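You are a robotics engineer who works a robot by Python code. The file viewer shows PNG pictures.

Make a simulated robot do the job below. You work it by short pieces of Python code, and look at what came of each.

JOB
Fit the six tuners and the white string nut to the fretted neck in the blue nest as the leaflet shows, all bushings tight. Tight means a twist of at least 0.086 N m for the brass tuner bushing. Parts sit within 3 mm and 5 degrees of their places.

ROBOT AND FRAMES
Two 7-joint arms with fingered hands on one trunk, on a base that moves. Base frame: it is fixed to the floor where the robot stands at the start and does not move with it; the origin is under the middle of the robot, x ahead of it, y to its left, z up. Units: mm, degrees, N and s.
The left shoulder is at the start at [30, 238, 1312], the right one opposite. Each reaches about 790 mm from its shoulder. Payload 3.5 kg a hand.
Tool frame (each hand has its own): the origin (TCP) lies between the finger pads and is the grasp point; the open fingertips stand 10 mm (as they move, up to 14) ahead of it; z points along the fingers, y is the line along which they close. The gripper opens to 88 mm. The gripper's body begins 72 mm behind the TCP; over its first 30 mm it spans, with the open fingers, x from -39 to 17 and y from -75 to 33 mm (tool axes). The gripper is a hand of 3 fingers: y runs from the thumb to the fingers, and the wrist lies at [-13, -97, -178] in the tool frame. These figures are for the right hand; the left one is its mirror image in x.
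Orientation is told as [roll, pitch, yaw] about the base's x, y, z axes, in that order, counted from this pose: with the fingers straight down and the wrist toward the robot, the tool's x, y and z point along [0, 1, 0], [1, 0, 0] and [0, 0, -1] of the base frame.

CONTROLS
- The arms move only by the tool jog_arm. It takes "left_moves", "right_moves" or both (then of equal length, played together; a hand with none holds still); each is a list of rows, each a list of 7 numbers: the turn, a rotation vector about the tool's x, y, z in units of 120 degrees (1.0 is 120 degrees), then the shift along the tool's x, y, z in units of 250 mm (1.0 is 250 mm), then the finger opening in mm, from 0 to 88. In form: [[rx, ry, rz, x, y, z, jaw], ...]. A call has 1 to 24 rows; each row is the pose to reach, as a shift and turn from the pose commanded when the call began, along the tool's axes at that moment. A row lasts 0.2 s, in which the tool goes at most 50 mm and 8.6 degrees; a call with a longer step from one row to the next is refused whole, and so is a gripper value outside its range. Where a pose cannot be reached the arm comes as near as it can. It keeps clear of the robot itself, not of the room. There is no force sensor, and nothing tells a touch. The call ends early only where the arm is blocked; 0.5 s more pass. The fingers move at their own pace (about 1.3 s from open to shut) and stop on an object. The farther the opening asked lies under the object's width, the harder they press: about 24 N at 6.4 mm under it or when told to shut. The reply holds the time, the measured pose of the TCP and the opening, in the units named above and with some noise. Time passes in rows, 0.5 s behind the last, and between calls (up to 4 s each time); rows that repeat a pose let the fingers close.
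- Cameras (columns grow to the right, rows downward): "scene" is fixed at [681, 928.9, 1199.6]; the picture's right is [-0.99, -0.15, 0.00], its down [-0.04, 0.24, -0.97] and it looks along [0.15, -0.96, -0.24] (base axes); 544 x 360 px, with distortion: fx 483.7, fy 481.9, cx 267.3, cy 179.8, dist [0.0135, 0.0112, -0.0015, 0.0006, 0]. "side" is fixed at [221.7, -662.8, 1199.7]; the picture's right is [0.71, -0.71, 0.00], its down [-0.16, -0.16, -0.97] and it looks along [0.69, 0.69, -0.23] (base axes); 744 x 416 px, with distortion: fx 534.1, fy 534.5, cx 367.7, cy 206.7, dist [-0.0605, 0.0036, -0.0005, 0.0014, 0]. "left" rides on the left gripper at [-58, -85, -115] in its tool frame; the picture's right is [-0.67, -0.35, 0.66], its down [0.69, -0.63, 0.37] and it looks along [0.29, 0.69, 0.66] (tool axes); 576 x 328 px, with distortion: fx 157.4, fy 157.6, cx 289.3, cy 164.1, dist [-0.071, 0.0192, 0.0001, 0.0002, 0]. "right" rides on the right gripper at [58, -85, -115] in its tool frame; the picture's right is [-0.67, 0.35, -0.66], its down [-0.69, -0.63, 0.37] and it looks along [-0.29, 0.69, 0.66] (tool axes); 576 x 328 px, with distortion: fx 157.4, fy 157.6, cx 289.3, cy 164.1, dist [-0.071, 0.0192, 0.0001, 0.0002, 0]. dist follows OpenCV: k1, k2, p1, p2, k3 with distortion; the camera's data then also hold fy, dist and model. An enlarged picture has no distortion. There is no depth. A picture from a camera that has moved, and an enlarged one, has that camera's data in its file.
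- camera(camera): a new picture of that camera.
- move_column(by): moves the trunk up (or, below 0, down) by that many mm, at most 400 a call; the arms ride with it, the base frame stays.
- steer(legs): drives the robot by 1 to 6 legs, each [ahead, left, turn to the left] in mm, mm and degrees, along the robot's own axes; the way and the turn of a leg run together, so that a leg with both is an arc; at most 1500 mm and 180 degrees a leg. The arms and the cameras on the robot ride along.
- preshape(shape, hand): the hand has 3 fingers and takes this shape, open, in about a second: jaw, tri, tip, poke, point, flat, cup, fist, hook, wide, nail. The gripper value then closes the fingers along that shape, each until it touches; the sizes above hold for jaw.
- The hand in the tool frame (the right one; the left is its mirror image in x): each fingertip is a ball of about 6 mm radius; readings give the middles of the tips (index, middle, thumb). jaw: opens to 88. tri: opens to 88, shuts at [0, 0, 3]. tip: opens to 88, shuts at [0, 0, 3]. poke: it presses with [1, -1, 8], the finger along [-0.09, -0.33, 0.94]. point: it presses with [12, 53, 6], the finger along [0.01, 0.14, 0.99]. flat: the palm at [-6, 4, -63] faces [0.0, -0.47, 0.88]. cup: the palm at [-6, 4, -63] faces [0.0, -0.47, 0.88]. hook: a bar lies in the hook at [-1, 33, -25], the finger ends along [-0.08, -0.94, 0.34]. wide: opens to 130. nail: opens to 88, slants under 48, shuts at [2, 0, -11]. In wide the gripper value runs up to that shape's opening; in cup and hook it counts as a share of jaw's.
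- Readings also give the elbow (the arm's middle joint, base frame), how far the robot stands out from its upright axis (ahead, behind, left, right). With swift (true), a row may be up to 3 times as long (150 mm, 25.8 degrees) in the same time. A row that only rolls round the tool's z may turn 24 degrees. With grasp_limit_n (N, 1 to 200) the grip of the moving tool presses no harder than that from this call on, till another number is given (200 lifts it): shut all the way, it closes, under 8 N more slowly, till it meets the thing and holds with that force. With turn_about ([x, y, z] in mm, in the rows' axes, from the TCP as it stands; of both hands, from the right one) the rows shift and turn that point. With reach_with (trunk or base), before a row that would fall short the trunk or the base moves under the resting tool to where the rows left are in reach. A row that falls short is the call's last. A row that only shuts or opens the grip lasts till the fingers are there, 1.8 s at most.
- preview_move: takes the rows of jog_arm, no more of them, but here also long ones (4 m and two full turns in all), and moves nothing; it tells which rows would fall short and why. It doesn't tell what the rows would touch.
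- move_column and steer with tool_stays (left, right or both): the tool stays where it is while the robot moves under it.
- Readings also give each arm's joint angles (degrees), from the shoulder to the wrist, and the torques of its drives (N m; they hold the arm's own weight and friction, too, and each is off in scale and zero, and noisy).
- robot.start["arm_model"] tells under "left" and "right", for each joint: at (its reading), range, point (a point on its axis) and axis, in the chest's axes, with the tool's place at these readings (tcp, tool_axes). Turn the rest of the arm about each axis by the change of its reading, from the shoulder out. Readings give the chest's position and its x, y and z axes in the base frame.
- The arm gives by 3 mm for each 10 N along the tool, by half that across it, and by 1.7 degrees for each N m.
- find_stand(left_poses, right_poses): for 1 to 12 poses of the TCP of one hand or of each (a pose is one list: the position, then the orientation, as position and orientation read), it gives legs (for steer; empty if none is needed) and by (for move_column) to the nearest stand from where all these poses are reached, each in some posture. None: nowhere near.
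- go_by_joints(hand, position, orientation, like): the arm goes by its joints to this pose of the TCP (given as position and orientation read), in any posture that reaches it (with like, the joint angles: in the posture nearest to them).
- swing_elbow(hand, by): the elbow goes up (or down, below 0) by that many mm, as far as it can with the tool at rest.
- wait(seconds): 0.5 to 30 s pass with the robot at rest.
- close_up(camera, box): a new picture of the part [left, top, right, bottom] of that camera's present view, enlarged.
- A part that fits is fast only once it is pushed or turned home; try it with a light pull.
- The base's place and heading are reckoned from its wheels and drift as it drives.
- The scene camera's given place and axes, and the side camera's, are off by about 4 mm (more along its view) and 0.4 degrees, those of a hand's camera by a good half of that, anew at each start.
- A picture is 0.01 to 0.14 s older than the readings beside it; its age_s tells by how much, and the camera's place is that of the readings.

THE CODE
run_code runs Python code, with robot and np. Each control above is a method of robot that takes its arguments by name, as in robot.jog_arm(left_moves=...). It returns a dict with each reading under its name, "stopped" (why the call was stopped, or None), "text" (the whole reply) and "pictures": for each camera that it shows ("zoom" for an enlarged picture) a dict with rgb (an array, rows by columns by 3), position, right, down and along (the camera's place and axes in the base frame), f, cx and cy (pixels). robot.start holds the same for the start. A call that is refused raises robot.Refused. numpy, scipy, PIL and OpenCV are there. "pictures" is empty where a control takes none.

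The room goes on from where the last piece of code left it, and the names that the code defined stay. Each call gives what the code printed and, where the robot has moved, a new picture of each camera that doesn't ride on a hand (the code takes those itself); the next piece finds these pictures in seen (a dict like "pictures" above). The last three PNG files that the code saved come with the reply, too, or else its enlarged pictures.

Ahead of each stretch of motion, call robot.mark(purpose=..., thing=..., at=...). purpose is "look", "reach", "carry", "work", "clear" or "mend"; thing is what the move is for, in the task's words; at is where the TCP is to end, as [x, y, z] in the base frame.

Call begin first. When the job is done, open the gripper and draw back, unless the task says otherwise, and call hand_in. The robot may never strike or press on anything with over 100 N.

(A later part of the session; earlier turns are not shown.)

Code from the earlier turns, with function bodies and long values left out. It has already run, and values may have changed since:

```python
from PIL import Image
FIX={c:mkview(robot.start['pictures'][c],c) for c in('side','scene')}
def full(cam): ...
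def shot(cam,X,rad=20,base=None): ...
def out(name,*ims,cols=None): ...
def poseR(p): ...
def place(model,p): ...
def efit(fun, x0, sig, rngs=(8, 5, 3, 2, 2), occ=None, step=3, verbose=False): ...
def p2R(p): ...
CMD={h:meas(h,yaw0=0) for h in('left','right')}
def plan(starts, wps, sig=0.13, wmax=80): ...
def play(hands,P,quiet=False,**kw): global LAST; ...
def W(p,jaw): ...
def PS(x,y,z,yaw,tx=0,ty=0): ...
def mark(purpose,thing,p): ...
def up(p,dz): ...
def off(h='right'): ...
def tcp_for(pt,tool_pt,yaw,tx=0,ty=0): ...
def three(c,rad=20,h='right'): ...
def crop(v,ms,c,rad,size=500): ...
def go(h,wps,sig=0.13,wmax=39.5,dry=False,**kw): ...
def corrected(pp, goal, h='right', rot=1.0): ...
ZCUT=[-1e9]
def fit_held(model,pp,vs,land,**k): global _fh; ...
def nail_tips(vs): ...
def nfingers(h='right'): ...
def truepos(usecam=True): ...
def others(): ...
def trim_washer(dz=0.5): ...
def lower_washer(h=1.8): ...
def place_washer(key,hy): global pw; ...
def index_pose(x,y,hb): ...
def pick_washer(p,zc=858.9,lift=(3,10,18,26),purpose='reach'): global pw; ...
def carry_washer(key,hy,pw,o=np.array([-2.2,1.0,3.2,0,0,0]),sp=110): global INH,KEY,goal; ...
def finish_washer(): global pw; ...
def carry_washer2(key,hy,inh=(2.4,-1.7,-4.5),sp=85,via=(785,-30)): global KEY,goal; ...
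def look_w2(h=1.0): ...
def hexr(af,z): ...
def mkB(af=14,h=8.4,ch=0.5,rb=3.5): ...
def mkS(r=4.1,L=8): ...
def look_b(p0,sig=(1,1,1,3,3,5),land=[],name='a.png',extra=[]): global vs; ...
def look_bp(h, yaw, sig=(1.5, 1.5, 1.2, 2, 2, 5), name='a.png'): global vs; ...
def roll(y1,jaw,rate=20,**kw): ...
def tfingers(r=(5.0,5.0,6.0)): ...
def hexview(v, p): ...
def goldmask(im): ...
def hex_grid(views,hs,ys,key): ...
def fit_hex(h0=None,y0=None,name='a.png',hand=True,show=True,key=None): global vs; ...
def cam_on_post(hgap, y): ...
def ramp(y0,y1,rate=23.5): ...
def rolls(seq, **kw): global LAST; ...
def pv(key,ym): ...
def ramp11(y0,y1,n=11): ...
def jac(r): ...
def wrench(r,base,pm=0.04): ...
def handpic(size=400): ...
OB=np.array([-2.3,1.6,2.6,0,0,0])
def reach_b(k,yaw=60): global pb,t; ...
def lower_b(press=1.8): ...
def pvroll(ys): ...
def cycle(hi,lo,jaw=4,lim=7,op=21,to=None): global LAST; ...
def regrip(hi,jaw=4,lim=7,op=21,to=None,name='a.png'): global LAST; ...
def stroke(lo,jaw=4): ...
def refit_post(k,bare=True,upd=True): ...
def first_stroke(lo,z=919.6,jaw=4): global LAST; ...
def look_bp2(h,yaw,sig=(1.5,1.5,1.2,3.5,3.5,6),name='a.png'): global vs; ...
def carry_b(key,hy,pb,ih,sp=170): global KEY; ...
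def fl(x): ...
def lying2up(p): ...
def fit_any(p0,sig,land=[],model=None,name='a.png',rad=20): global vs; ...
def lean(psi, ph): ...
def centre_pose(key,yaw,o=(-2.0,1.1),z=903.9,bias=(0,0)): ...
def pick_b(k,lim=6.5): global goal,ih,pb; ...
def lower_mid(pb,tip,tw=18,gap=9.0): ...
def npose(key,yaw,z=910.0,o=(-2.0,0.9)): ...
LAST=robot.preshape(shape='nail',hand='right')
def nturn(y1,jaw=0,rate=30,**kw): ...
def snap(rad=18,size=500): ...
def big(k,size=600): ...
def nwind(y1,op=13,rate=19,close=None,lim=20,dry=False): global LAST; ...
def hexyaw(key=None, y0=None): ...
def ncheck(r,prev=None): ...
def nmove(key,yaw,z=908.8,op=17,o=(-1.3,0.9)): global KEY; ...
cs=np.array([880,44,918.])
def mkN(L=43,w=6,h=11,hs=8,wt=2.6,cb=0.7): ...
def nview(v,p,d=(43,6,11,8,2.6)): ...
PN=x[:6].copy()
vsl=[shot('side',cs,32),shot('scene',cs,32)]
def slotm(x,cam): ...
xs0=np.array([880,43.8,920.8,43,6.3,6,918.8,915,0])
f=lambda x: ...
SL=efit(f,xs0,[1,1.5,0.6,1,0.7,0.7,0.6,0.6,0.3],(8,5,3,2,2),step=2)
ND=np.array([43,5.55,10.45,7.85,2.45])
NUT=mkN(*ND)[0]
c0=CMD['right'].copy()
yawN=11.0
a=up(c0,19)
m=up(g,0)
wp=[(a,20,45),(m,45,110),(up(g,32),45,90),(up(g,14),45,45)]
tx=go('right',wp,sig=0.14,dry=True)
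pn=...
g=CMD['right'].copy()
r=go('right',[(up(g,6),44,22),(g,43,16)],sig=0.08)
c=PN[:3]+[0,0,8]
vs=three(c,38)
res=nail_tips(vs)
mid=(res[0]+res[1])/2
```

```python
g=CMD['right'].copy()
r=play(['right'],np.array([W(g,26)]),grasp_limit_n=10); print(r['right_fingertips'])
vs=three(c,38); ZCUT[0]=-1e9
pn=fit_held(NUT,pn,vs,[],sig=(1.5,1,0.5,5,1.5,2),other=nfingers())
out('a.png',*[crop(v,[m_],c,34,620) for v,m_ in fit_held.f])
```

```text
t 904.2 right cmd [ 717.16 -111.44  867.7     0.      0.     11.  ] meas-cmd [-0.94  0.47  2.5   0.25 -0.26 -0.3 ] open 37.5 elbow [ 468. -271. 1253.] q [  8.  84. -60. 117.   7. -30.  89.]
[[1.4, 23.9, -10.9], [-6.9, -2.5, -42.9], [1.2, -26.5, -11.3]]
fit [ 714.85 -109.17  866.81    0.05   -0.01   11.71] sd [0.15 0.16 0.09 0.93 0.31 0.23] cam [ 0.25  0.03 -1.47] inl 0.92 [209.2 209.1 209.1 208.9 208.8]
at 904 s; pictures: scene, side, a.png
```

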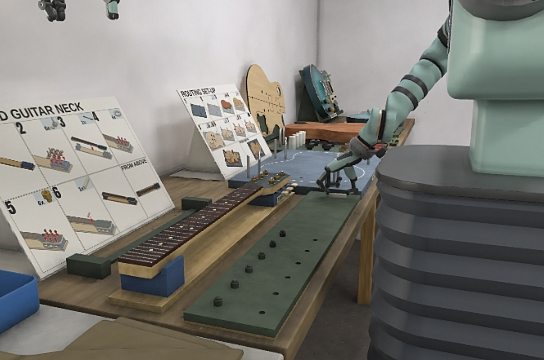

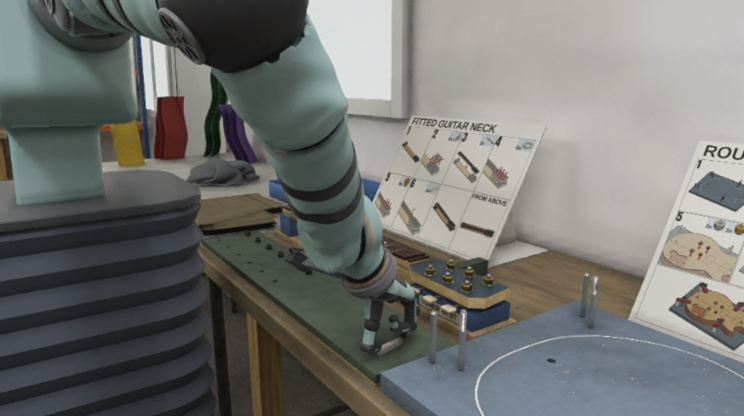

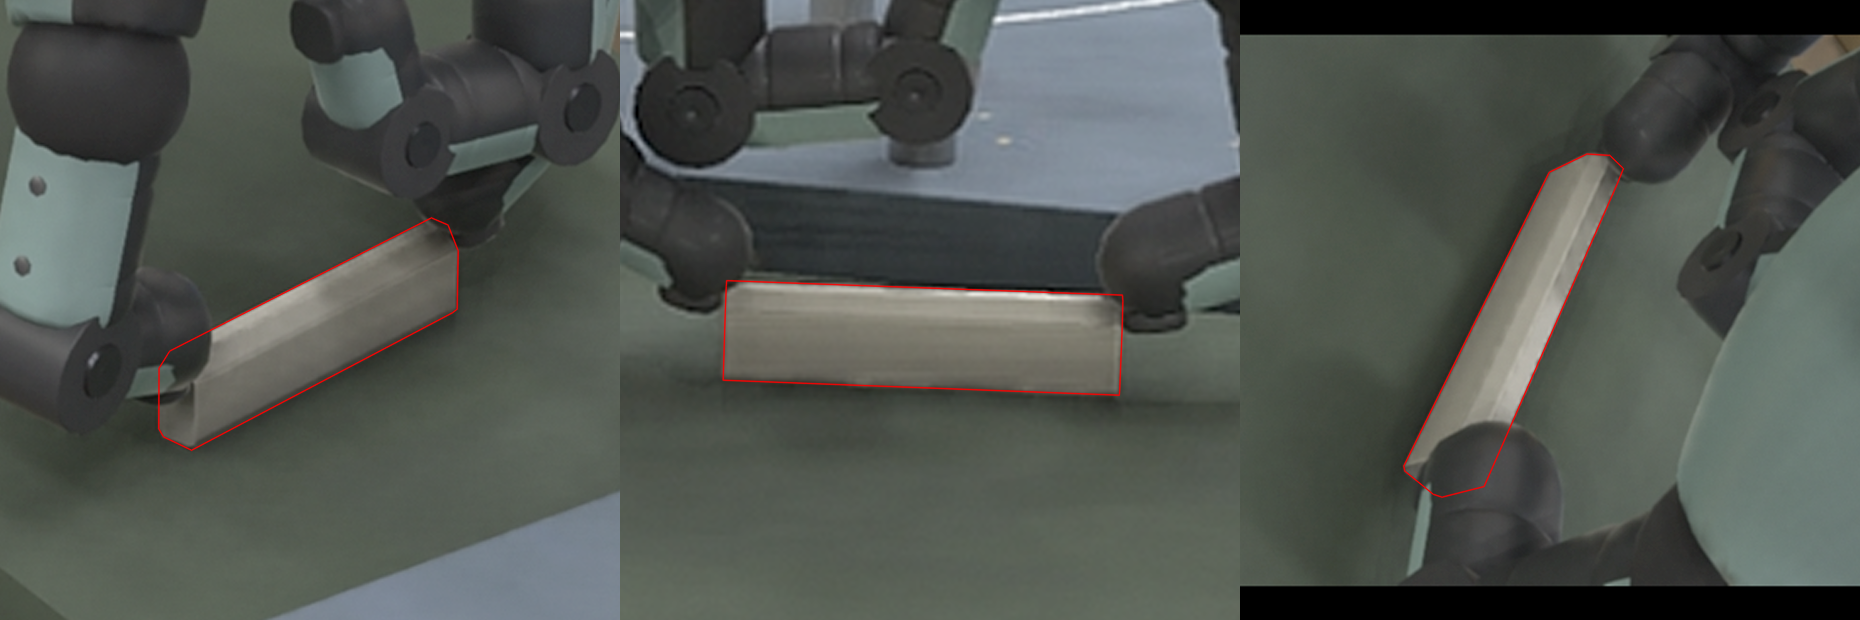

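```python
R=poseR(pn); e1=pn[:3]+R@[21.5,0,8]; e2=pn[:3]+R@[-21.5,0,8]
out('a.png',*[crop(shot(cam,e,10),[],e,10,500) for e in (e1,e2) for cam in ('side','scene','right')],cols=3)
```

```text
at 904 s; pictures: a.png
```

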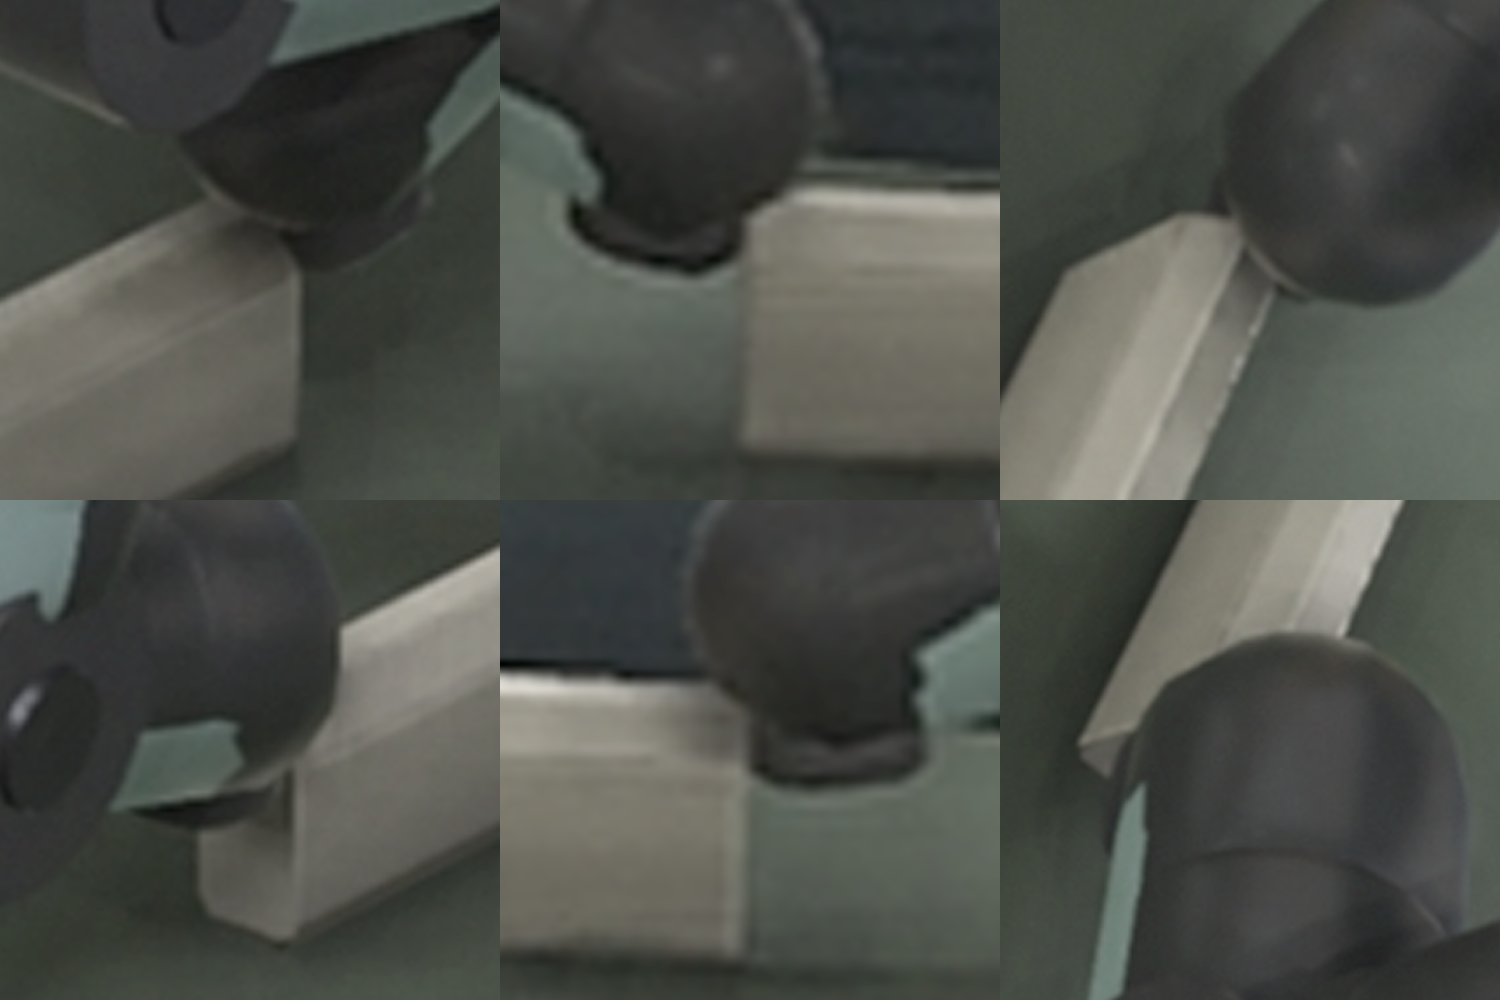

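```python
g=CMD['right'].copy()
hov=np.r_[880.0,43.0,914.9+3]; mark('carry','white string nut',[880,42,918.5])
r=play(['right'],np.array([W(g,26),W(up(g,2),26),W(up(g,6),26),W(up(g,11),26),W(up(g,15),26)]),grasp_limit_n=14); print(r['right_fingertips'])
c=pn[:3]+[0,0,22]; vs=three(c,38)
p1=fit_held(NUT,up(pn,14),vs,[],sig=(1.5,1.5,1.5,8,2,2),other=nfingers()); ihn=p2R(CMD['right']).T@(p1[:3]-truepos()); print(ihn)
out('a.png',*[crop(v,[m_],c,34,620) for v,m_ in fit_held.f])
```

```text
t 905.7 right cmd [ 717.16 -111.44  882.7     0.      0.     11.  ] meas-cmd [-1.88 -0.43  1.2   0.23 -0.16 -0.3 ] open 36.2 elbow [ 470. -273. 1266.] q [  8.  87. -60. 119.   9. -31.  89.]
[[1.2, 23.7, -9.8], [-6.8, -2.4, -48.7], [0.1, -25.8, -10.3]]
fit [ 715.06 -110.09  880.55   -3.16   -0.24   13.15] sd [0.17 0.16 0.08 0.92 0.3  0.22] cam [ 0.08 -0.15 -0.53] inl 0.99 [206.2 206.2 206.1 206.  206. ]
true-cmd by reading [-1.49  0.37  1.91] by camera [-2.45  1.06  2.33]
[0.39 0.14 4.67]
at 906 s; pictures: scene, side, a.png
```

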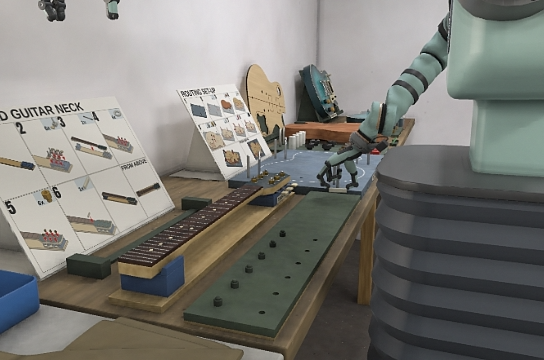

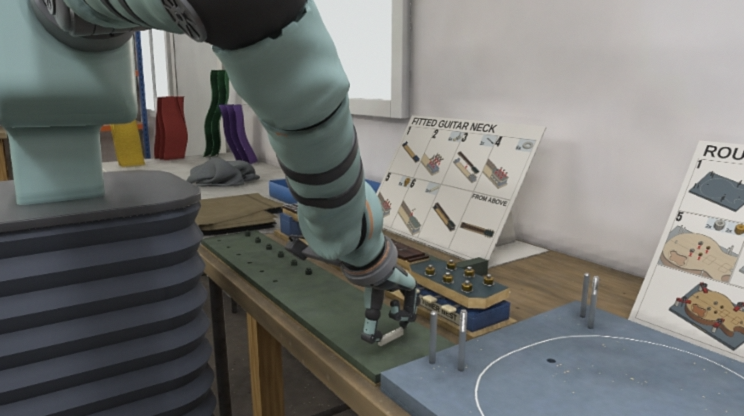

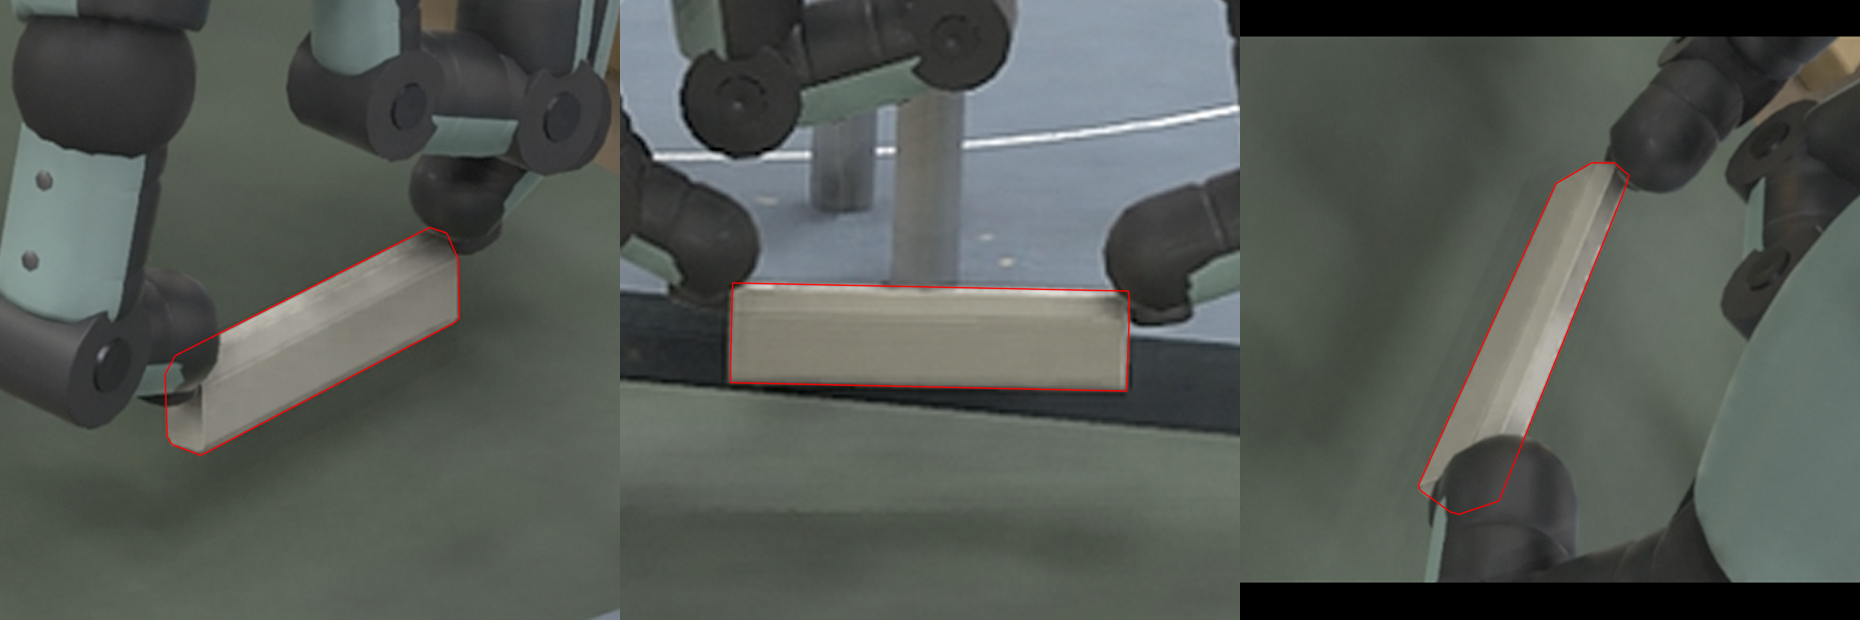

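```python
R=poseR(p1); e1=p1[:3]+R@[21.5,0,8]; e2=p1[:3]+R@[-21.5,0,8]
out('a.png',*[crop(shot(cam,e,10),[],e,10,500) for e in (e1,e2) for cam in ('side','scene','right')],cols=3)
vs=three(c,38); p1=fit_held(NUT,p1,vs,[],sig=(1,1,1,4,1,1),other=nfingers())
```

```text
fit [ 715.05 -110.09  880.56   -3.08   -0.22   13.14] sd [0.17 0.16 0.08 0.9  0.29 0.22] cam [ 0.19 -0.18 -0.62] inl 0.99 [205.3 205.3 205.1 205.  204.9]
at 906 s; pictures: a.png
```

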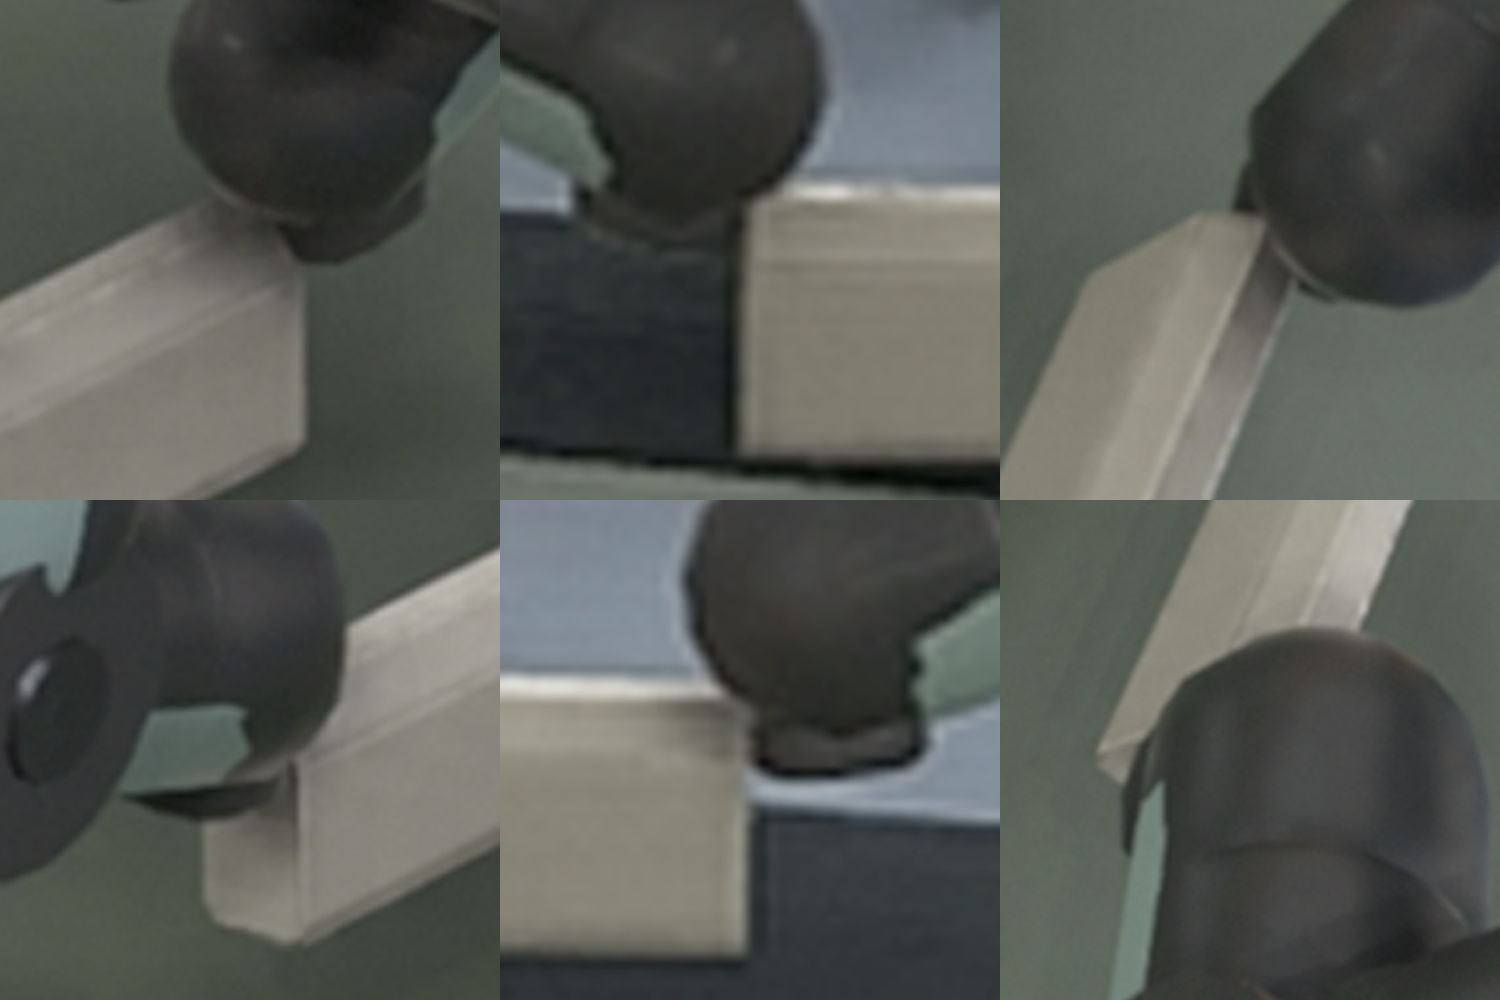

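```python
goal=PS(880.0,43.3,923.6,-0.07)
pp=p1.copy(); pp[3]*=0.85
hg=corrected(pp,goal); print(hg)
c0=CMD['right'].copy()
m1=c0*0.6+hg*0.4; m1[:3]=[755,-30,916]; m2=c0*0.15+hg*0.85; m2[:3]=[815,28,932]
wp=[(m1,26,75),(m2,26,75),(up(hg,6),26,65),(hg,26,20)]
tx=go('right',wp,sig=0.2,dry=True); print(tx[:200])
P=plan([W(c0,26)],[([W(a,j)],s) for a,j,s in wp],0.2,39); print(len(P))
def slot_land(): return slotm(SL,'right')
def look_n(p0,sig=(1.5,1.5,1.2,3,1,1),rad=32):
    global vs
    c=p0[:3]+[0,0,2]; vs=three(c,36); ZCUT[0]=-1e9
    q=fit_held(NUT,p0,vs,slot_land(),sig=sig,other=nfingers())
    out('a.png',*[crop(v,[m_],c,rad,620) for v,m_ in fit_held.f]); print('nut-seat',q[:3]-[SL[0],SL[1],SL[7]],LAST['right_opening'],LAST['right_fingertips'],off()); return q
if tx.startswith('every') and len(P)<=24:
    r=go('right',wp,sig=0.2); p2=look_n(goal)
```

```text
[881.73  41.41 925.67   2.6   -0.38  -2.21]
every row is in reach
right fingertips at the last pose, as now bent (base frame): [[897.0, -130.0, 938.0], [870.0, -134.0, 977.0], [849.0, -120.0, 939.0]]
22
t 910.3 right cmd [881.73  41.41 925.67   2.6   -0.38  -2.21] meas-cmd [-1.46 -0.08  2.23  0.09  0.06 -0.29] open 25.7 elbow [ 606. -195. 1180.] q [ 38.  56. -61. 108.  44. -71.  93.]
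fit [877.25  45.05 922.35  -3.35   0.03   0.13] sd [0.61 0.15 0.08 1.47 0.35 0.49] cam [ 1.01 -4.43 -1.26] inl 0.46 [135.9 135.7 134.2 133.9 133.1]
nut-seat [-2.72  1.13  7.47] 25.7 [[1.2, 18.8, -9.8], [-7.2, -3.0, -40.6], [1.8, -19.8, -10.8]] [-1.46 -0.08  2.23  0.09  0.06 -0.29]
at 910 s; pictures: scene, side, a.png
```

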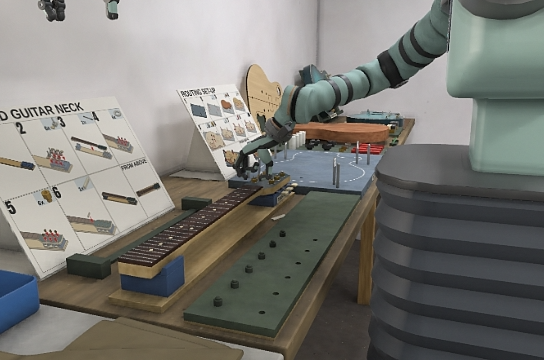

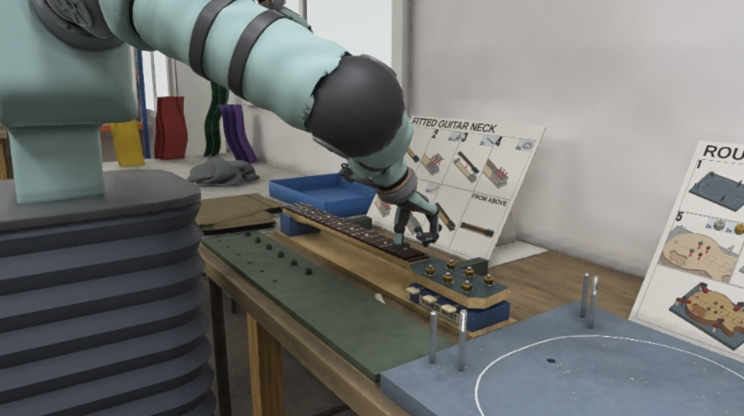

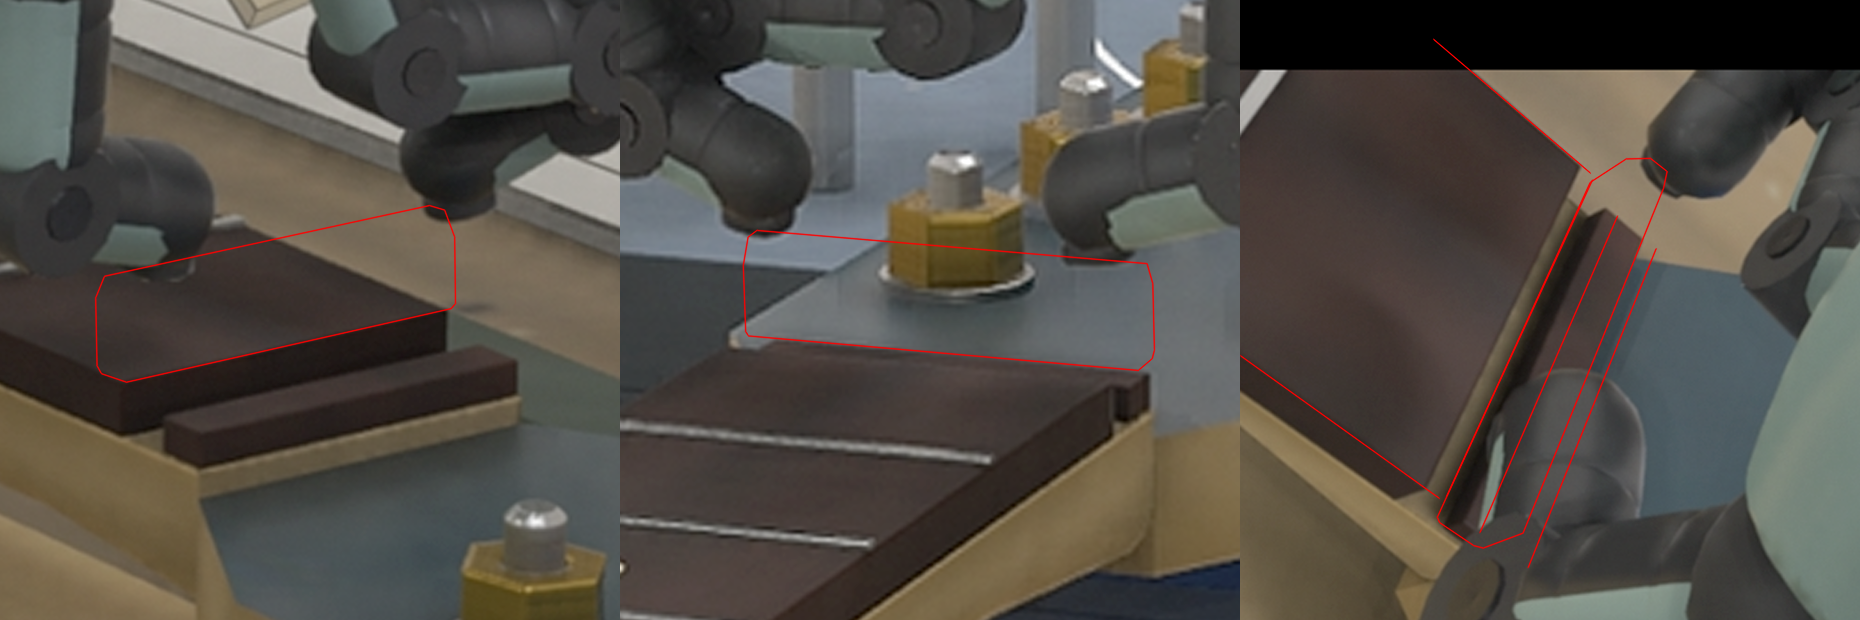

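```python
import inspect
c=np.array([790,20,852.])
vs=three(c,60)
out('a.png',*[crop(v,[],c,55,700) for v in vs])
print([v.cam for v in vs])
for cam in ['side','scene']:
    r=robot.camera(camera=cam); Image.fromarray(r['pictures'][cam]['rgb']).resize((r['pictures'][cam]['rgb'].shape[1]*2,r['pictures'][cam]['rgb'].shape[0]*2),Image.LANCZOS).save(cam+'.png')
```

```text
['side', 'scene', 'right']
at 910 s; pictures: side.png, scene.png
```

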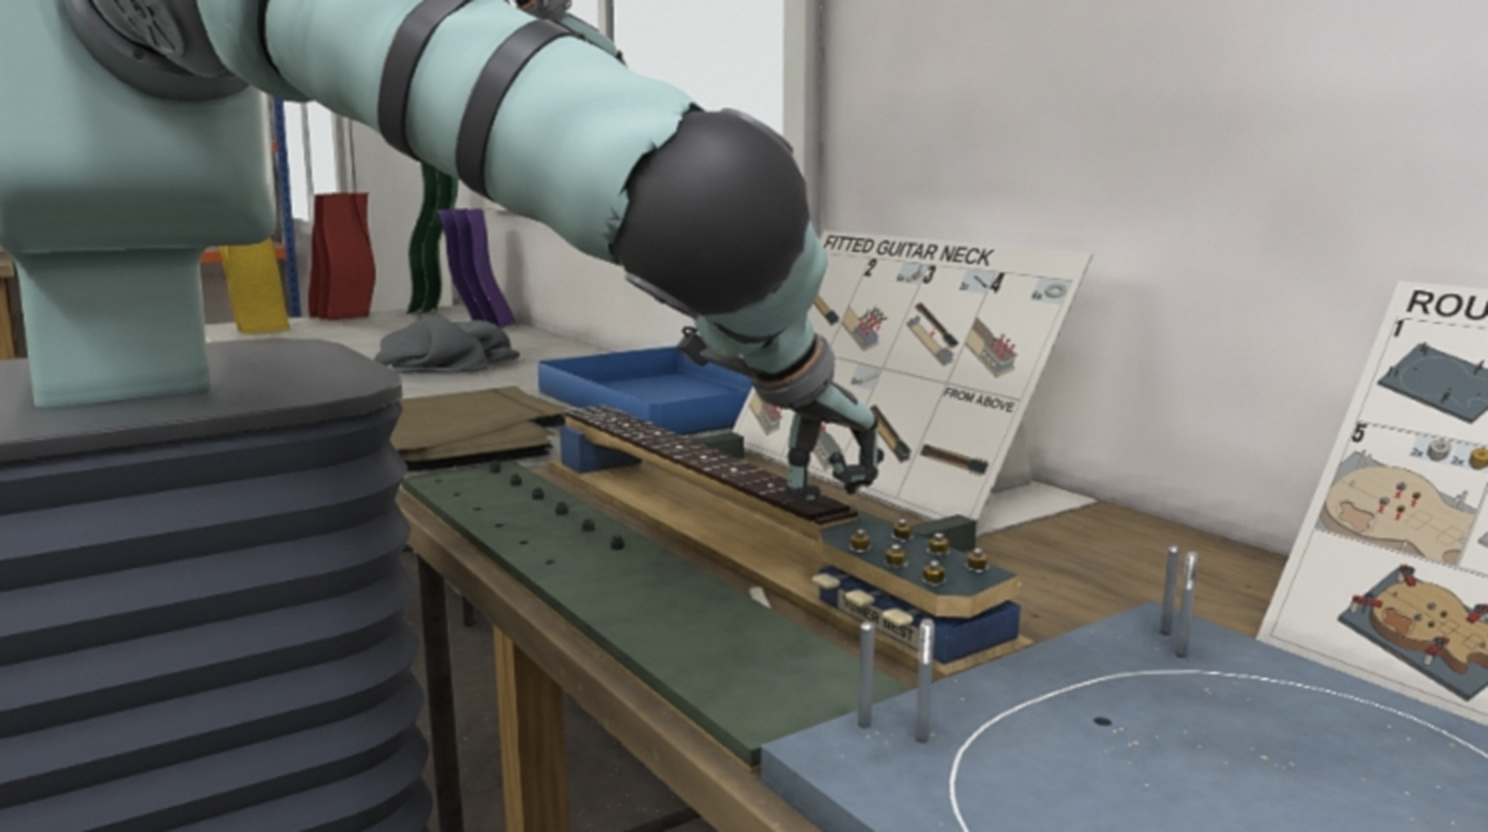

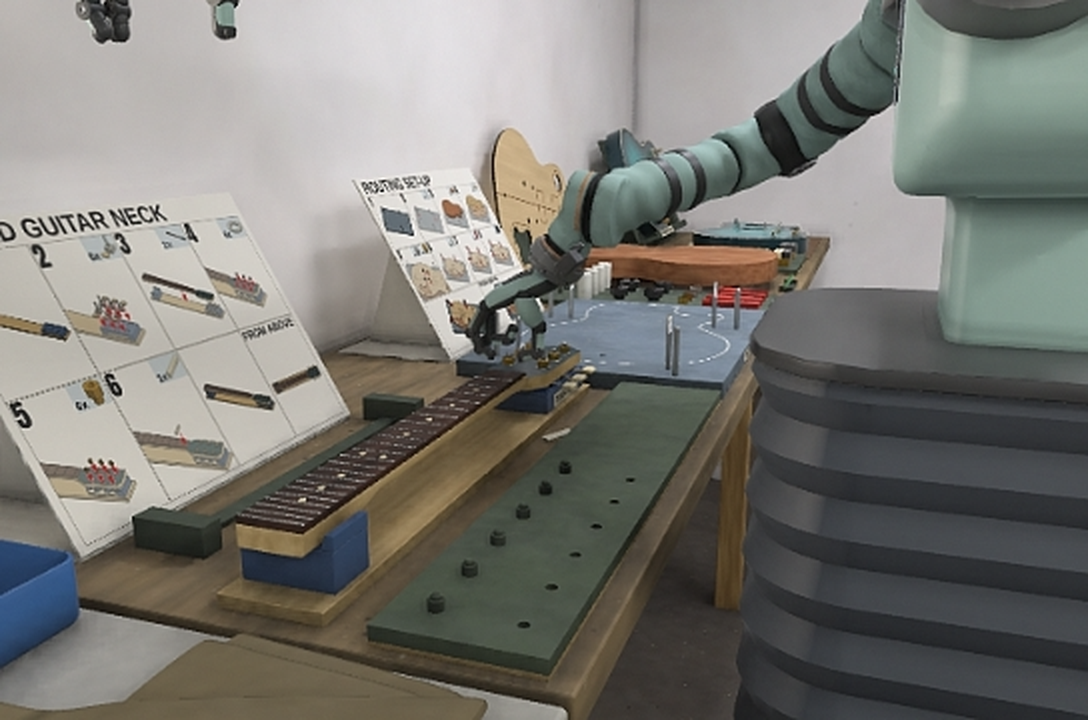

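View /tmp/a.png

```text
The path /tmp/a.png does not exist. Please provide a valid path.
```

```python
out('a.png',*[crop(v,[],c,55,700) for v in vs])
import os; print(os.getcwd())
```

```text
/workdir/runs/start0
at 910 s; pictures: none, as the robot has not moved
```

```python
vs=three(c,60)
out('b.png',*[crop(v,[],c,55,700) for v in vs])
```

```text
at 910 s; pictures: none, as the robot has not moved
```

```python
out('a.png',*[crop(v,[],c,55,620) for v in vs])
```

```text
at 910 s; pictures: a.png
```

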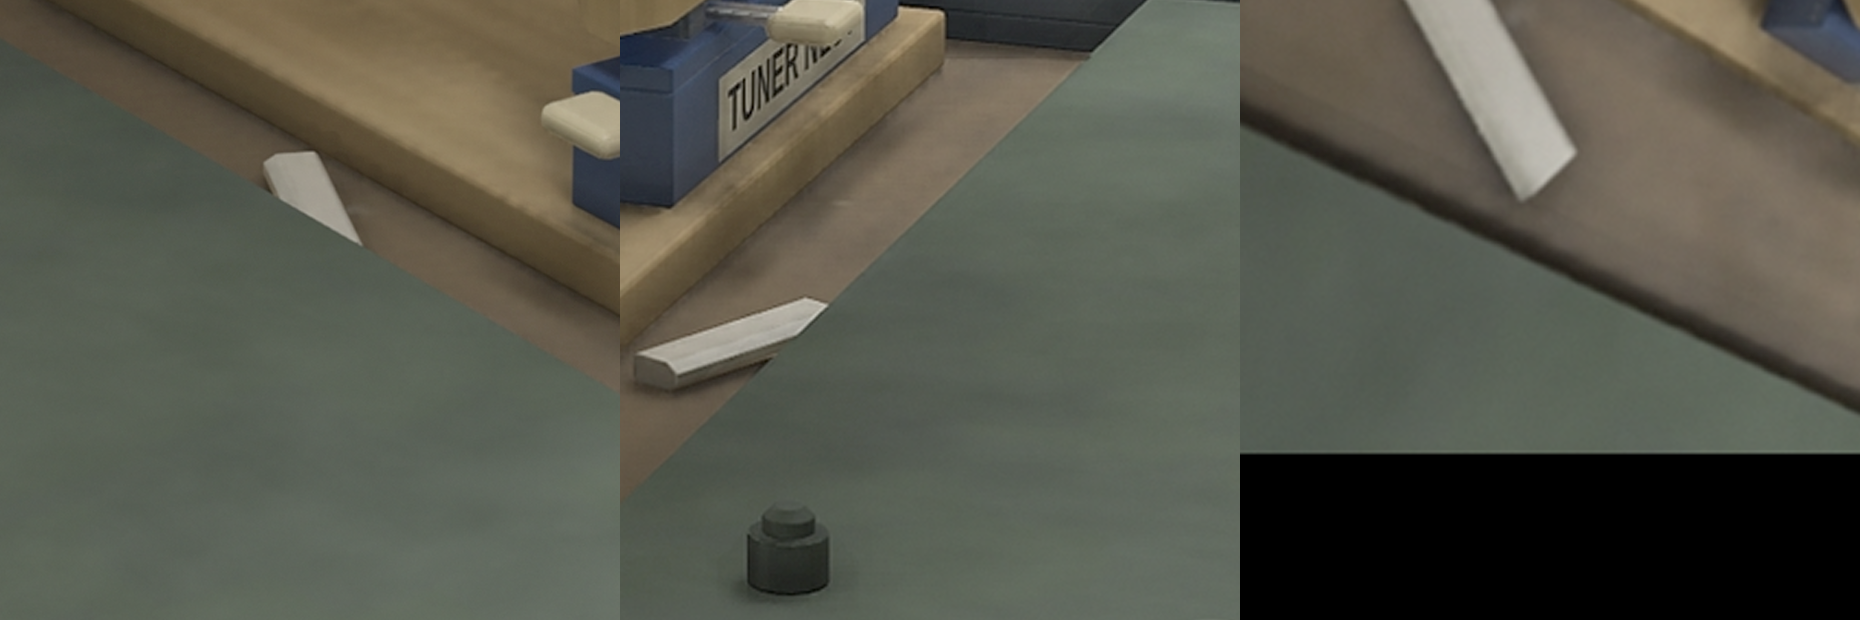

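```python
print(FIX['side'].onz(380,297,857), FIX['scene'].onz(279,216,857))
c=np.array([805,45,854.]); vs=three(c,40)
out('a.png',*[crop(v,[],c,38,620) for v in vs])
f=full('right'); Image.fromarray(f.rgb).resize((1728,984),Image.LANCZOS).save('b.png')
```

```text
[817.41  58.01 857.  ] [814.36  51.97 857.  ]
at 910 s; pictures: a.png, b.png
```

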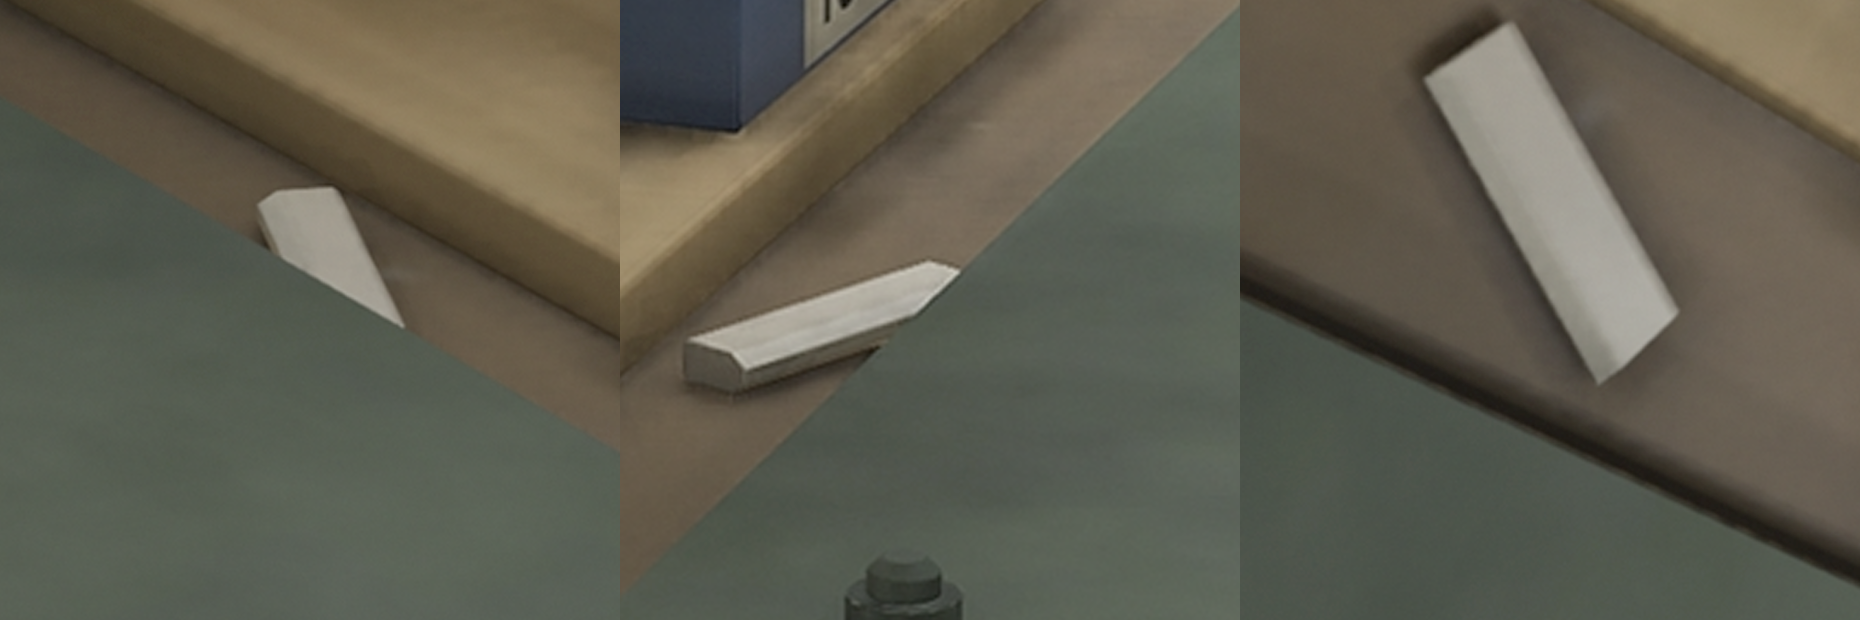

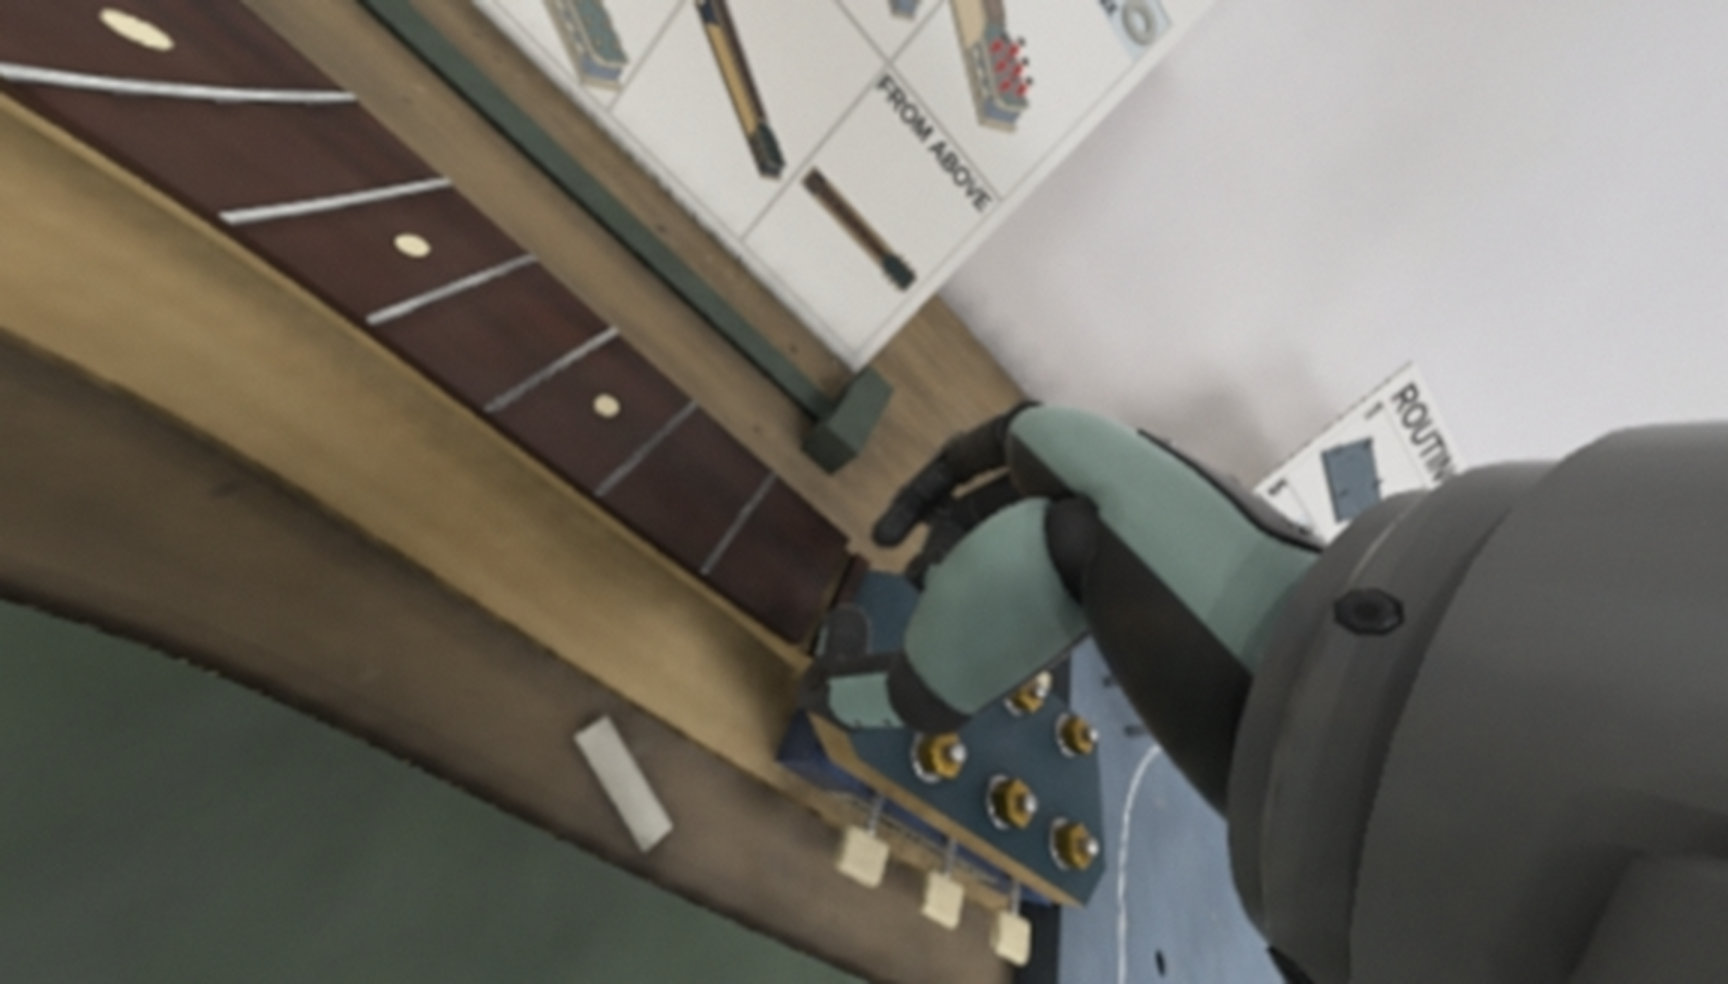

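```python
def unc(v,c,rad,size,u,w):
    px=v.proj(c)[0]; rp=rad*v.f/((np.array(c)-v.o)@v.R[:,2]); s=size/(2*rp)
    return (np.array([u,w])-size/2)/s+px
def onz_c(i,u,w,z): 
    p=unc(vs[i],c,38,620,u-620*i,w); return vs[i].onz(p[0],p[1],z)
for z in (854,856,858,860):
    print(z,'side',onz_c(0,332,187,z),onz_c(0,275,192,z),'scene',onz_c(1,687,340,z),onz_c(1,733,350,z),onz_c(1,930,261,z),'hand',onz_c(2,1510,20,z),onz_c(2,1679,311,z),onz_c(2,1425,77,z),onz_c(2,1599,384,z))
print('mat edge',[onz_c(0,0,100,866.8),onz_c(0,619,450,866.8),onz_c(1,640,570,866.8),onz_c(1,1230,8,866.8),onz_c(2,1245,295,866.8),onz_c(2,1850,585,866.8)])
for z in (851,852,853): print('board foot',onz_c(0,100,55,z),onz_c(0,610,340,z),onz_c(1,630,360,z),onz_c(1,1030,5,z))
for z in (862,864,866): print('board top',onz_c(0,180,0,z),onz_c(0,610,255,z),onz_c(1,630,280,z),onz_c(1,950,5,z),onz_c(2,1590,3,z),onz_c(2,1855,160,z))
```

```text
854 side [829.84  75.34 854.  ] [822.85  78.06 854.  ] scene [829.19  66.02 854.  ] [822.69  67.77 854.  ] [810.99  26.36 854.  ] hand [828.47  69.54 854.  ] [810.45  30.08 854.  ] [819.1   73.97 854.  ] [800.94  34.87 854.  ]
856 side [827.02  71.39 856.  ] [820.07  74.09 856.  ] scene [827.2   71.72 856.  ] [820.73  73.45 856.  ] [809.1   32.29 856.  ] hand [828.17  69.84 856.  ] [810.34  30.8  856.  ] [818.9   74.22 856.  ] [800.94  35.54 856.  ]
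858 side [824.21  67.44 858.  ] [817.29  70.13 858.  ] scene [825.21  77.42 858.  ] [818.78  79.14 858.  ] [807.21  38.22 858.  ] hand [827.87  70.13 858.  ] [810.23  31.52 858.  ] [818.7   74.47 858.  ] [800.93  36.21 858.  ]
860 side [821.39  63.49 860.  ] [814.51  66.16 860.  ] scene [823.21  83.11 860.  ] [816.82  84.83 860.  ] [805.32  44.15 860.  ] hand [827.57  70.43 860.  ] [810.12  32.24 860.  ] [818.5   74.73 860.  ] [800.92  36.87 860.  ]
mat edge [array([793.38,  97.07, 866.8 ]), array([794.18, -30.59, 866.8 ]), array([795.13, 178.63, 866.8 ]), array([794.9 , -52.53, 866.8 ]), array([795.37,  77.09, 866.8 ]), array([794.6 ,  -0.93, 866.8 ])]
board foot [834.83 136.64 851.  ] [834.2   22.68 851.  ] [836.16  67.08 851.  ] [836.09 -97.1  851.  ]
board foot [833.42 134.51 852.  ] [832.79  20.87 852.  ] [835.15  69.9  852.  ] [835.08 -93.8  852.  ]
board foot [832.01 132.38 853.  ] [831.38  19.07 853.  ] [834.14  72.72 853.  ] [834.07 -90.5  853.  ]
board top [839.27 123.89 862.  ] [834.25  23.02 862.  ] [835.32  69.42 862.  ] [835.08 -57.23 862.  ] [833.1  63.6 862. ] [832.99  20.25 862.  ]
board top [836.33 119.56 864.  ] [831.34  19.28 864.  ] [833.24  75.23 864.  ] [833.01 -50.66 864.  ] [832.73  63.98 864.  ] [832.63  21.1  864.  ]
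board top [833.39 115.22 866.  ] [828.43  15.55 866.  ] [831.17  81.05 866.  ] [830.93 -44.09 866.  ] [832.37  64.36 866.  ] [832.26  21.96 866.  ]
at 910 s; pictures: none, as the robot has not moved
```

```python
print(LAST['right_fingertips'],LAST['right_joint angles']); print([ (j['range']) for j in robot.start['arm_model']['right']['joints']] if 'joints' in robot.start['arm_model']['right'] else robot.start['arm_model']['right'])
print({k:v for k,v in LAST.items() if k not in('text','pictures')})
print('mat near edge',[FIX['side'].onz(u/2,w/2,866.8) for u,w in[(408,480),(752,748)]],[FIX['scene'].onz(u/2,w/2,866.8) for u,w in[(546,658),(720,392)]])
print('cones',[FIX['side'].onz(u/2,w/2,866.8) for u,w in[(617,547),(588,530)]])
```

```text
[[1.2, 18.8, -9.8], [-7.2, -3.0, -40.6], [1.8, -19.8, -10.8]] [37.9, 56.4, -60.8, 107.8, 44.4, -70.8, 92.6]
{'at': [44.27, 33.54, -7.04, 110.7, 86.44, -140.44, 83.21], 'range': [[-66.0, 170.0], [-23.0, 147.0], [-147.0, 147.0], [2.0, 144.0], [-164.0, 164.0], [-164.0, 164.0], [-172.0, 172.0]], 'point': [[36.7, -172.5, 1.2], [50.5, -238.2, 6.7], [111.2, -280.9, -44.9], [273.8, -371.4, -147.9], [340.5, -339.2, -86.9], [427.7, -250.4, 62.4], [461.7, -250.4, 19.1]], 'axis': [[-0.0008, -0.9552, 0.2959], [-0.7144, -0.2065, -0.6686], [0.6712, -0.4722, -0.5714], [-0.1086, -0.8251, 0.5544], [0.4487, 0.457, 0.768], [0.9852, -0.1029, 0.1369], [0.617, -0.0006, -0.787]], 'slides': [False, False, False, False, False, False, False], 'tcp': [528.0, -237.8, -113.5], 'tool_axes': [[0.0006, 1.0, -0.0003], [0.9998, -0.0006, 0.0191], [0.0191, -0.0003, -0.9998]], 'A': array([[-0.  , -0.96,  0.3 ],
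       [-0.71, -0.21, -0.67],
       [ 0.67, -0.47, -0.57],
       [-0.11, -0.83,  0.55],
       [ 0.45,  0.46,  0.77],
       [ 0.99, -0.1 ,  0.14],
       [ 0.62, -0.  , -0.79]]), 'P': array([[  36.7, -172.5,    1.2],
       [  50.5, -238.2,    6.7],
       [ 111.2, -280.9,  -44.9],
       [ 273.8, -371.4, -147.9],
       [ 340.5, -339.2,  -86.9],
       [ 427.7, -250.4,   62.4],
       [ 461.7, -250.4,   19.1]])}
{'stopped': None, 'time': 910.3, 'left_position': [1000.7, 337.4, 1252.4], 'left_orientation': [-0.1, -0.3, -10.9], 'left_opening': 71.2, 'left_shape': 'jaw', 'left_fingertips': [[-4.9, 40.5, 3.6], [8.4, 41.3, 3.4], [0.1, -41.6, 3.2]], 'left_joint angles': [77.4, 75.5, -54.2, 110.1, 101.2, -94.3, 81.8], 'left_joint torques': [13.16, 3.93, 5.65, -0.57, -0.05, 0.05, -0.13], 'left_elbow': [759.0, 612.3, 1366.8], 'right_position': [873.8, -125.4, 927.9], 'right_orientation': [2.7, -0.2, -13.5], 'right_opening': 25.7, 'right_shape': 'nail', 'right_fingertips': [[1.2, 18.8, -9.8], [-7.2, -3.0, -40.6], [1.8, -19.8, -10.8]], 'right_joint angles': [37.9, 56.4, -60.8, 107.8, 44.4, -70.8, 92.6], 'right_joint torques': [8.83, 6.46, 5.73, 1.03, -0.41, -0.21, -0.01], 'right_elbow': [559.4, -304.7, 1179.8], "right joints allow a turn about the tool's z of": [110.0, -40.0], 'trunk travel left (down, up)': [-380.0, 75.0], 'robot x, y, heading': [455.2, 182.3, -10.9], 'stands out': [563.0, 265.0, 541.0, 527.0], 'chest position': [439.2, 186.1, 1305.9], 'chest axes': [[0.9819, -0.1888, -0.0181], [0.1888, 0.982, -0.0001], [0.0178, -0.0034, 0.9998]]}
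mat near edge [array([670.13, 508.88, 866.8 ]), array([ 666.65, -146.2 ,  866.8 ])] [array([666.92, 520.36, 866.8 ]), array([ 664.05, -141.8 ,  866.8 ])]
cones [array([759.91, 197.84, 866.8 ]), array([758.86, 253.44, 866.8 ])]
at 910 s; pictures: none, as the robot has not moved
```

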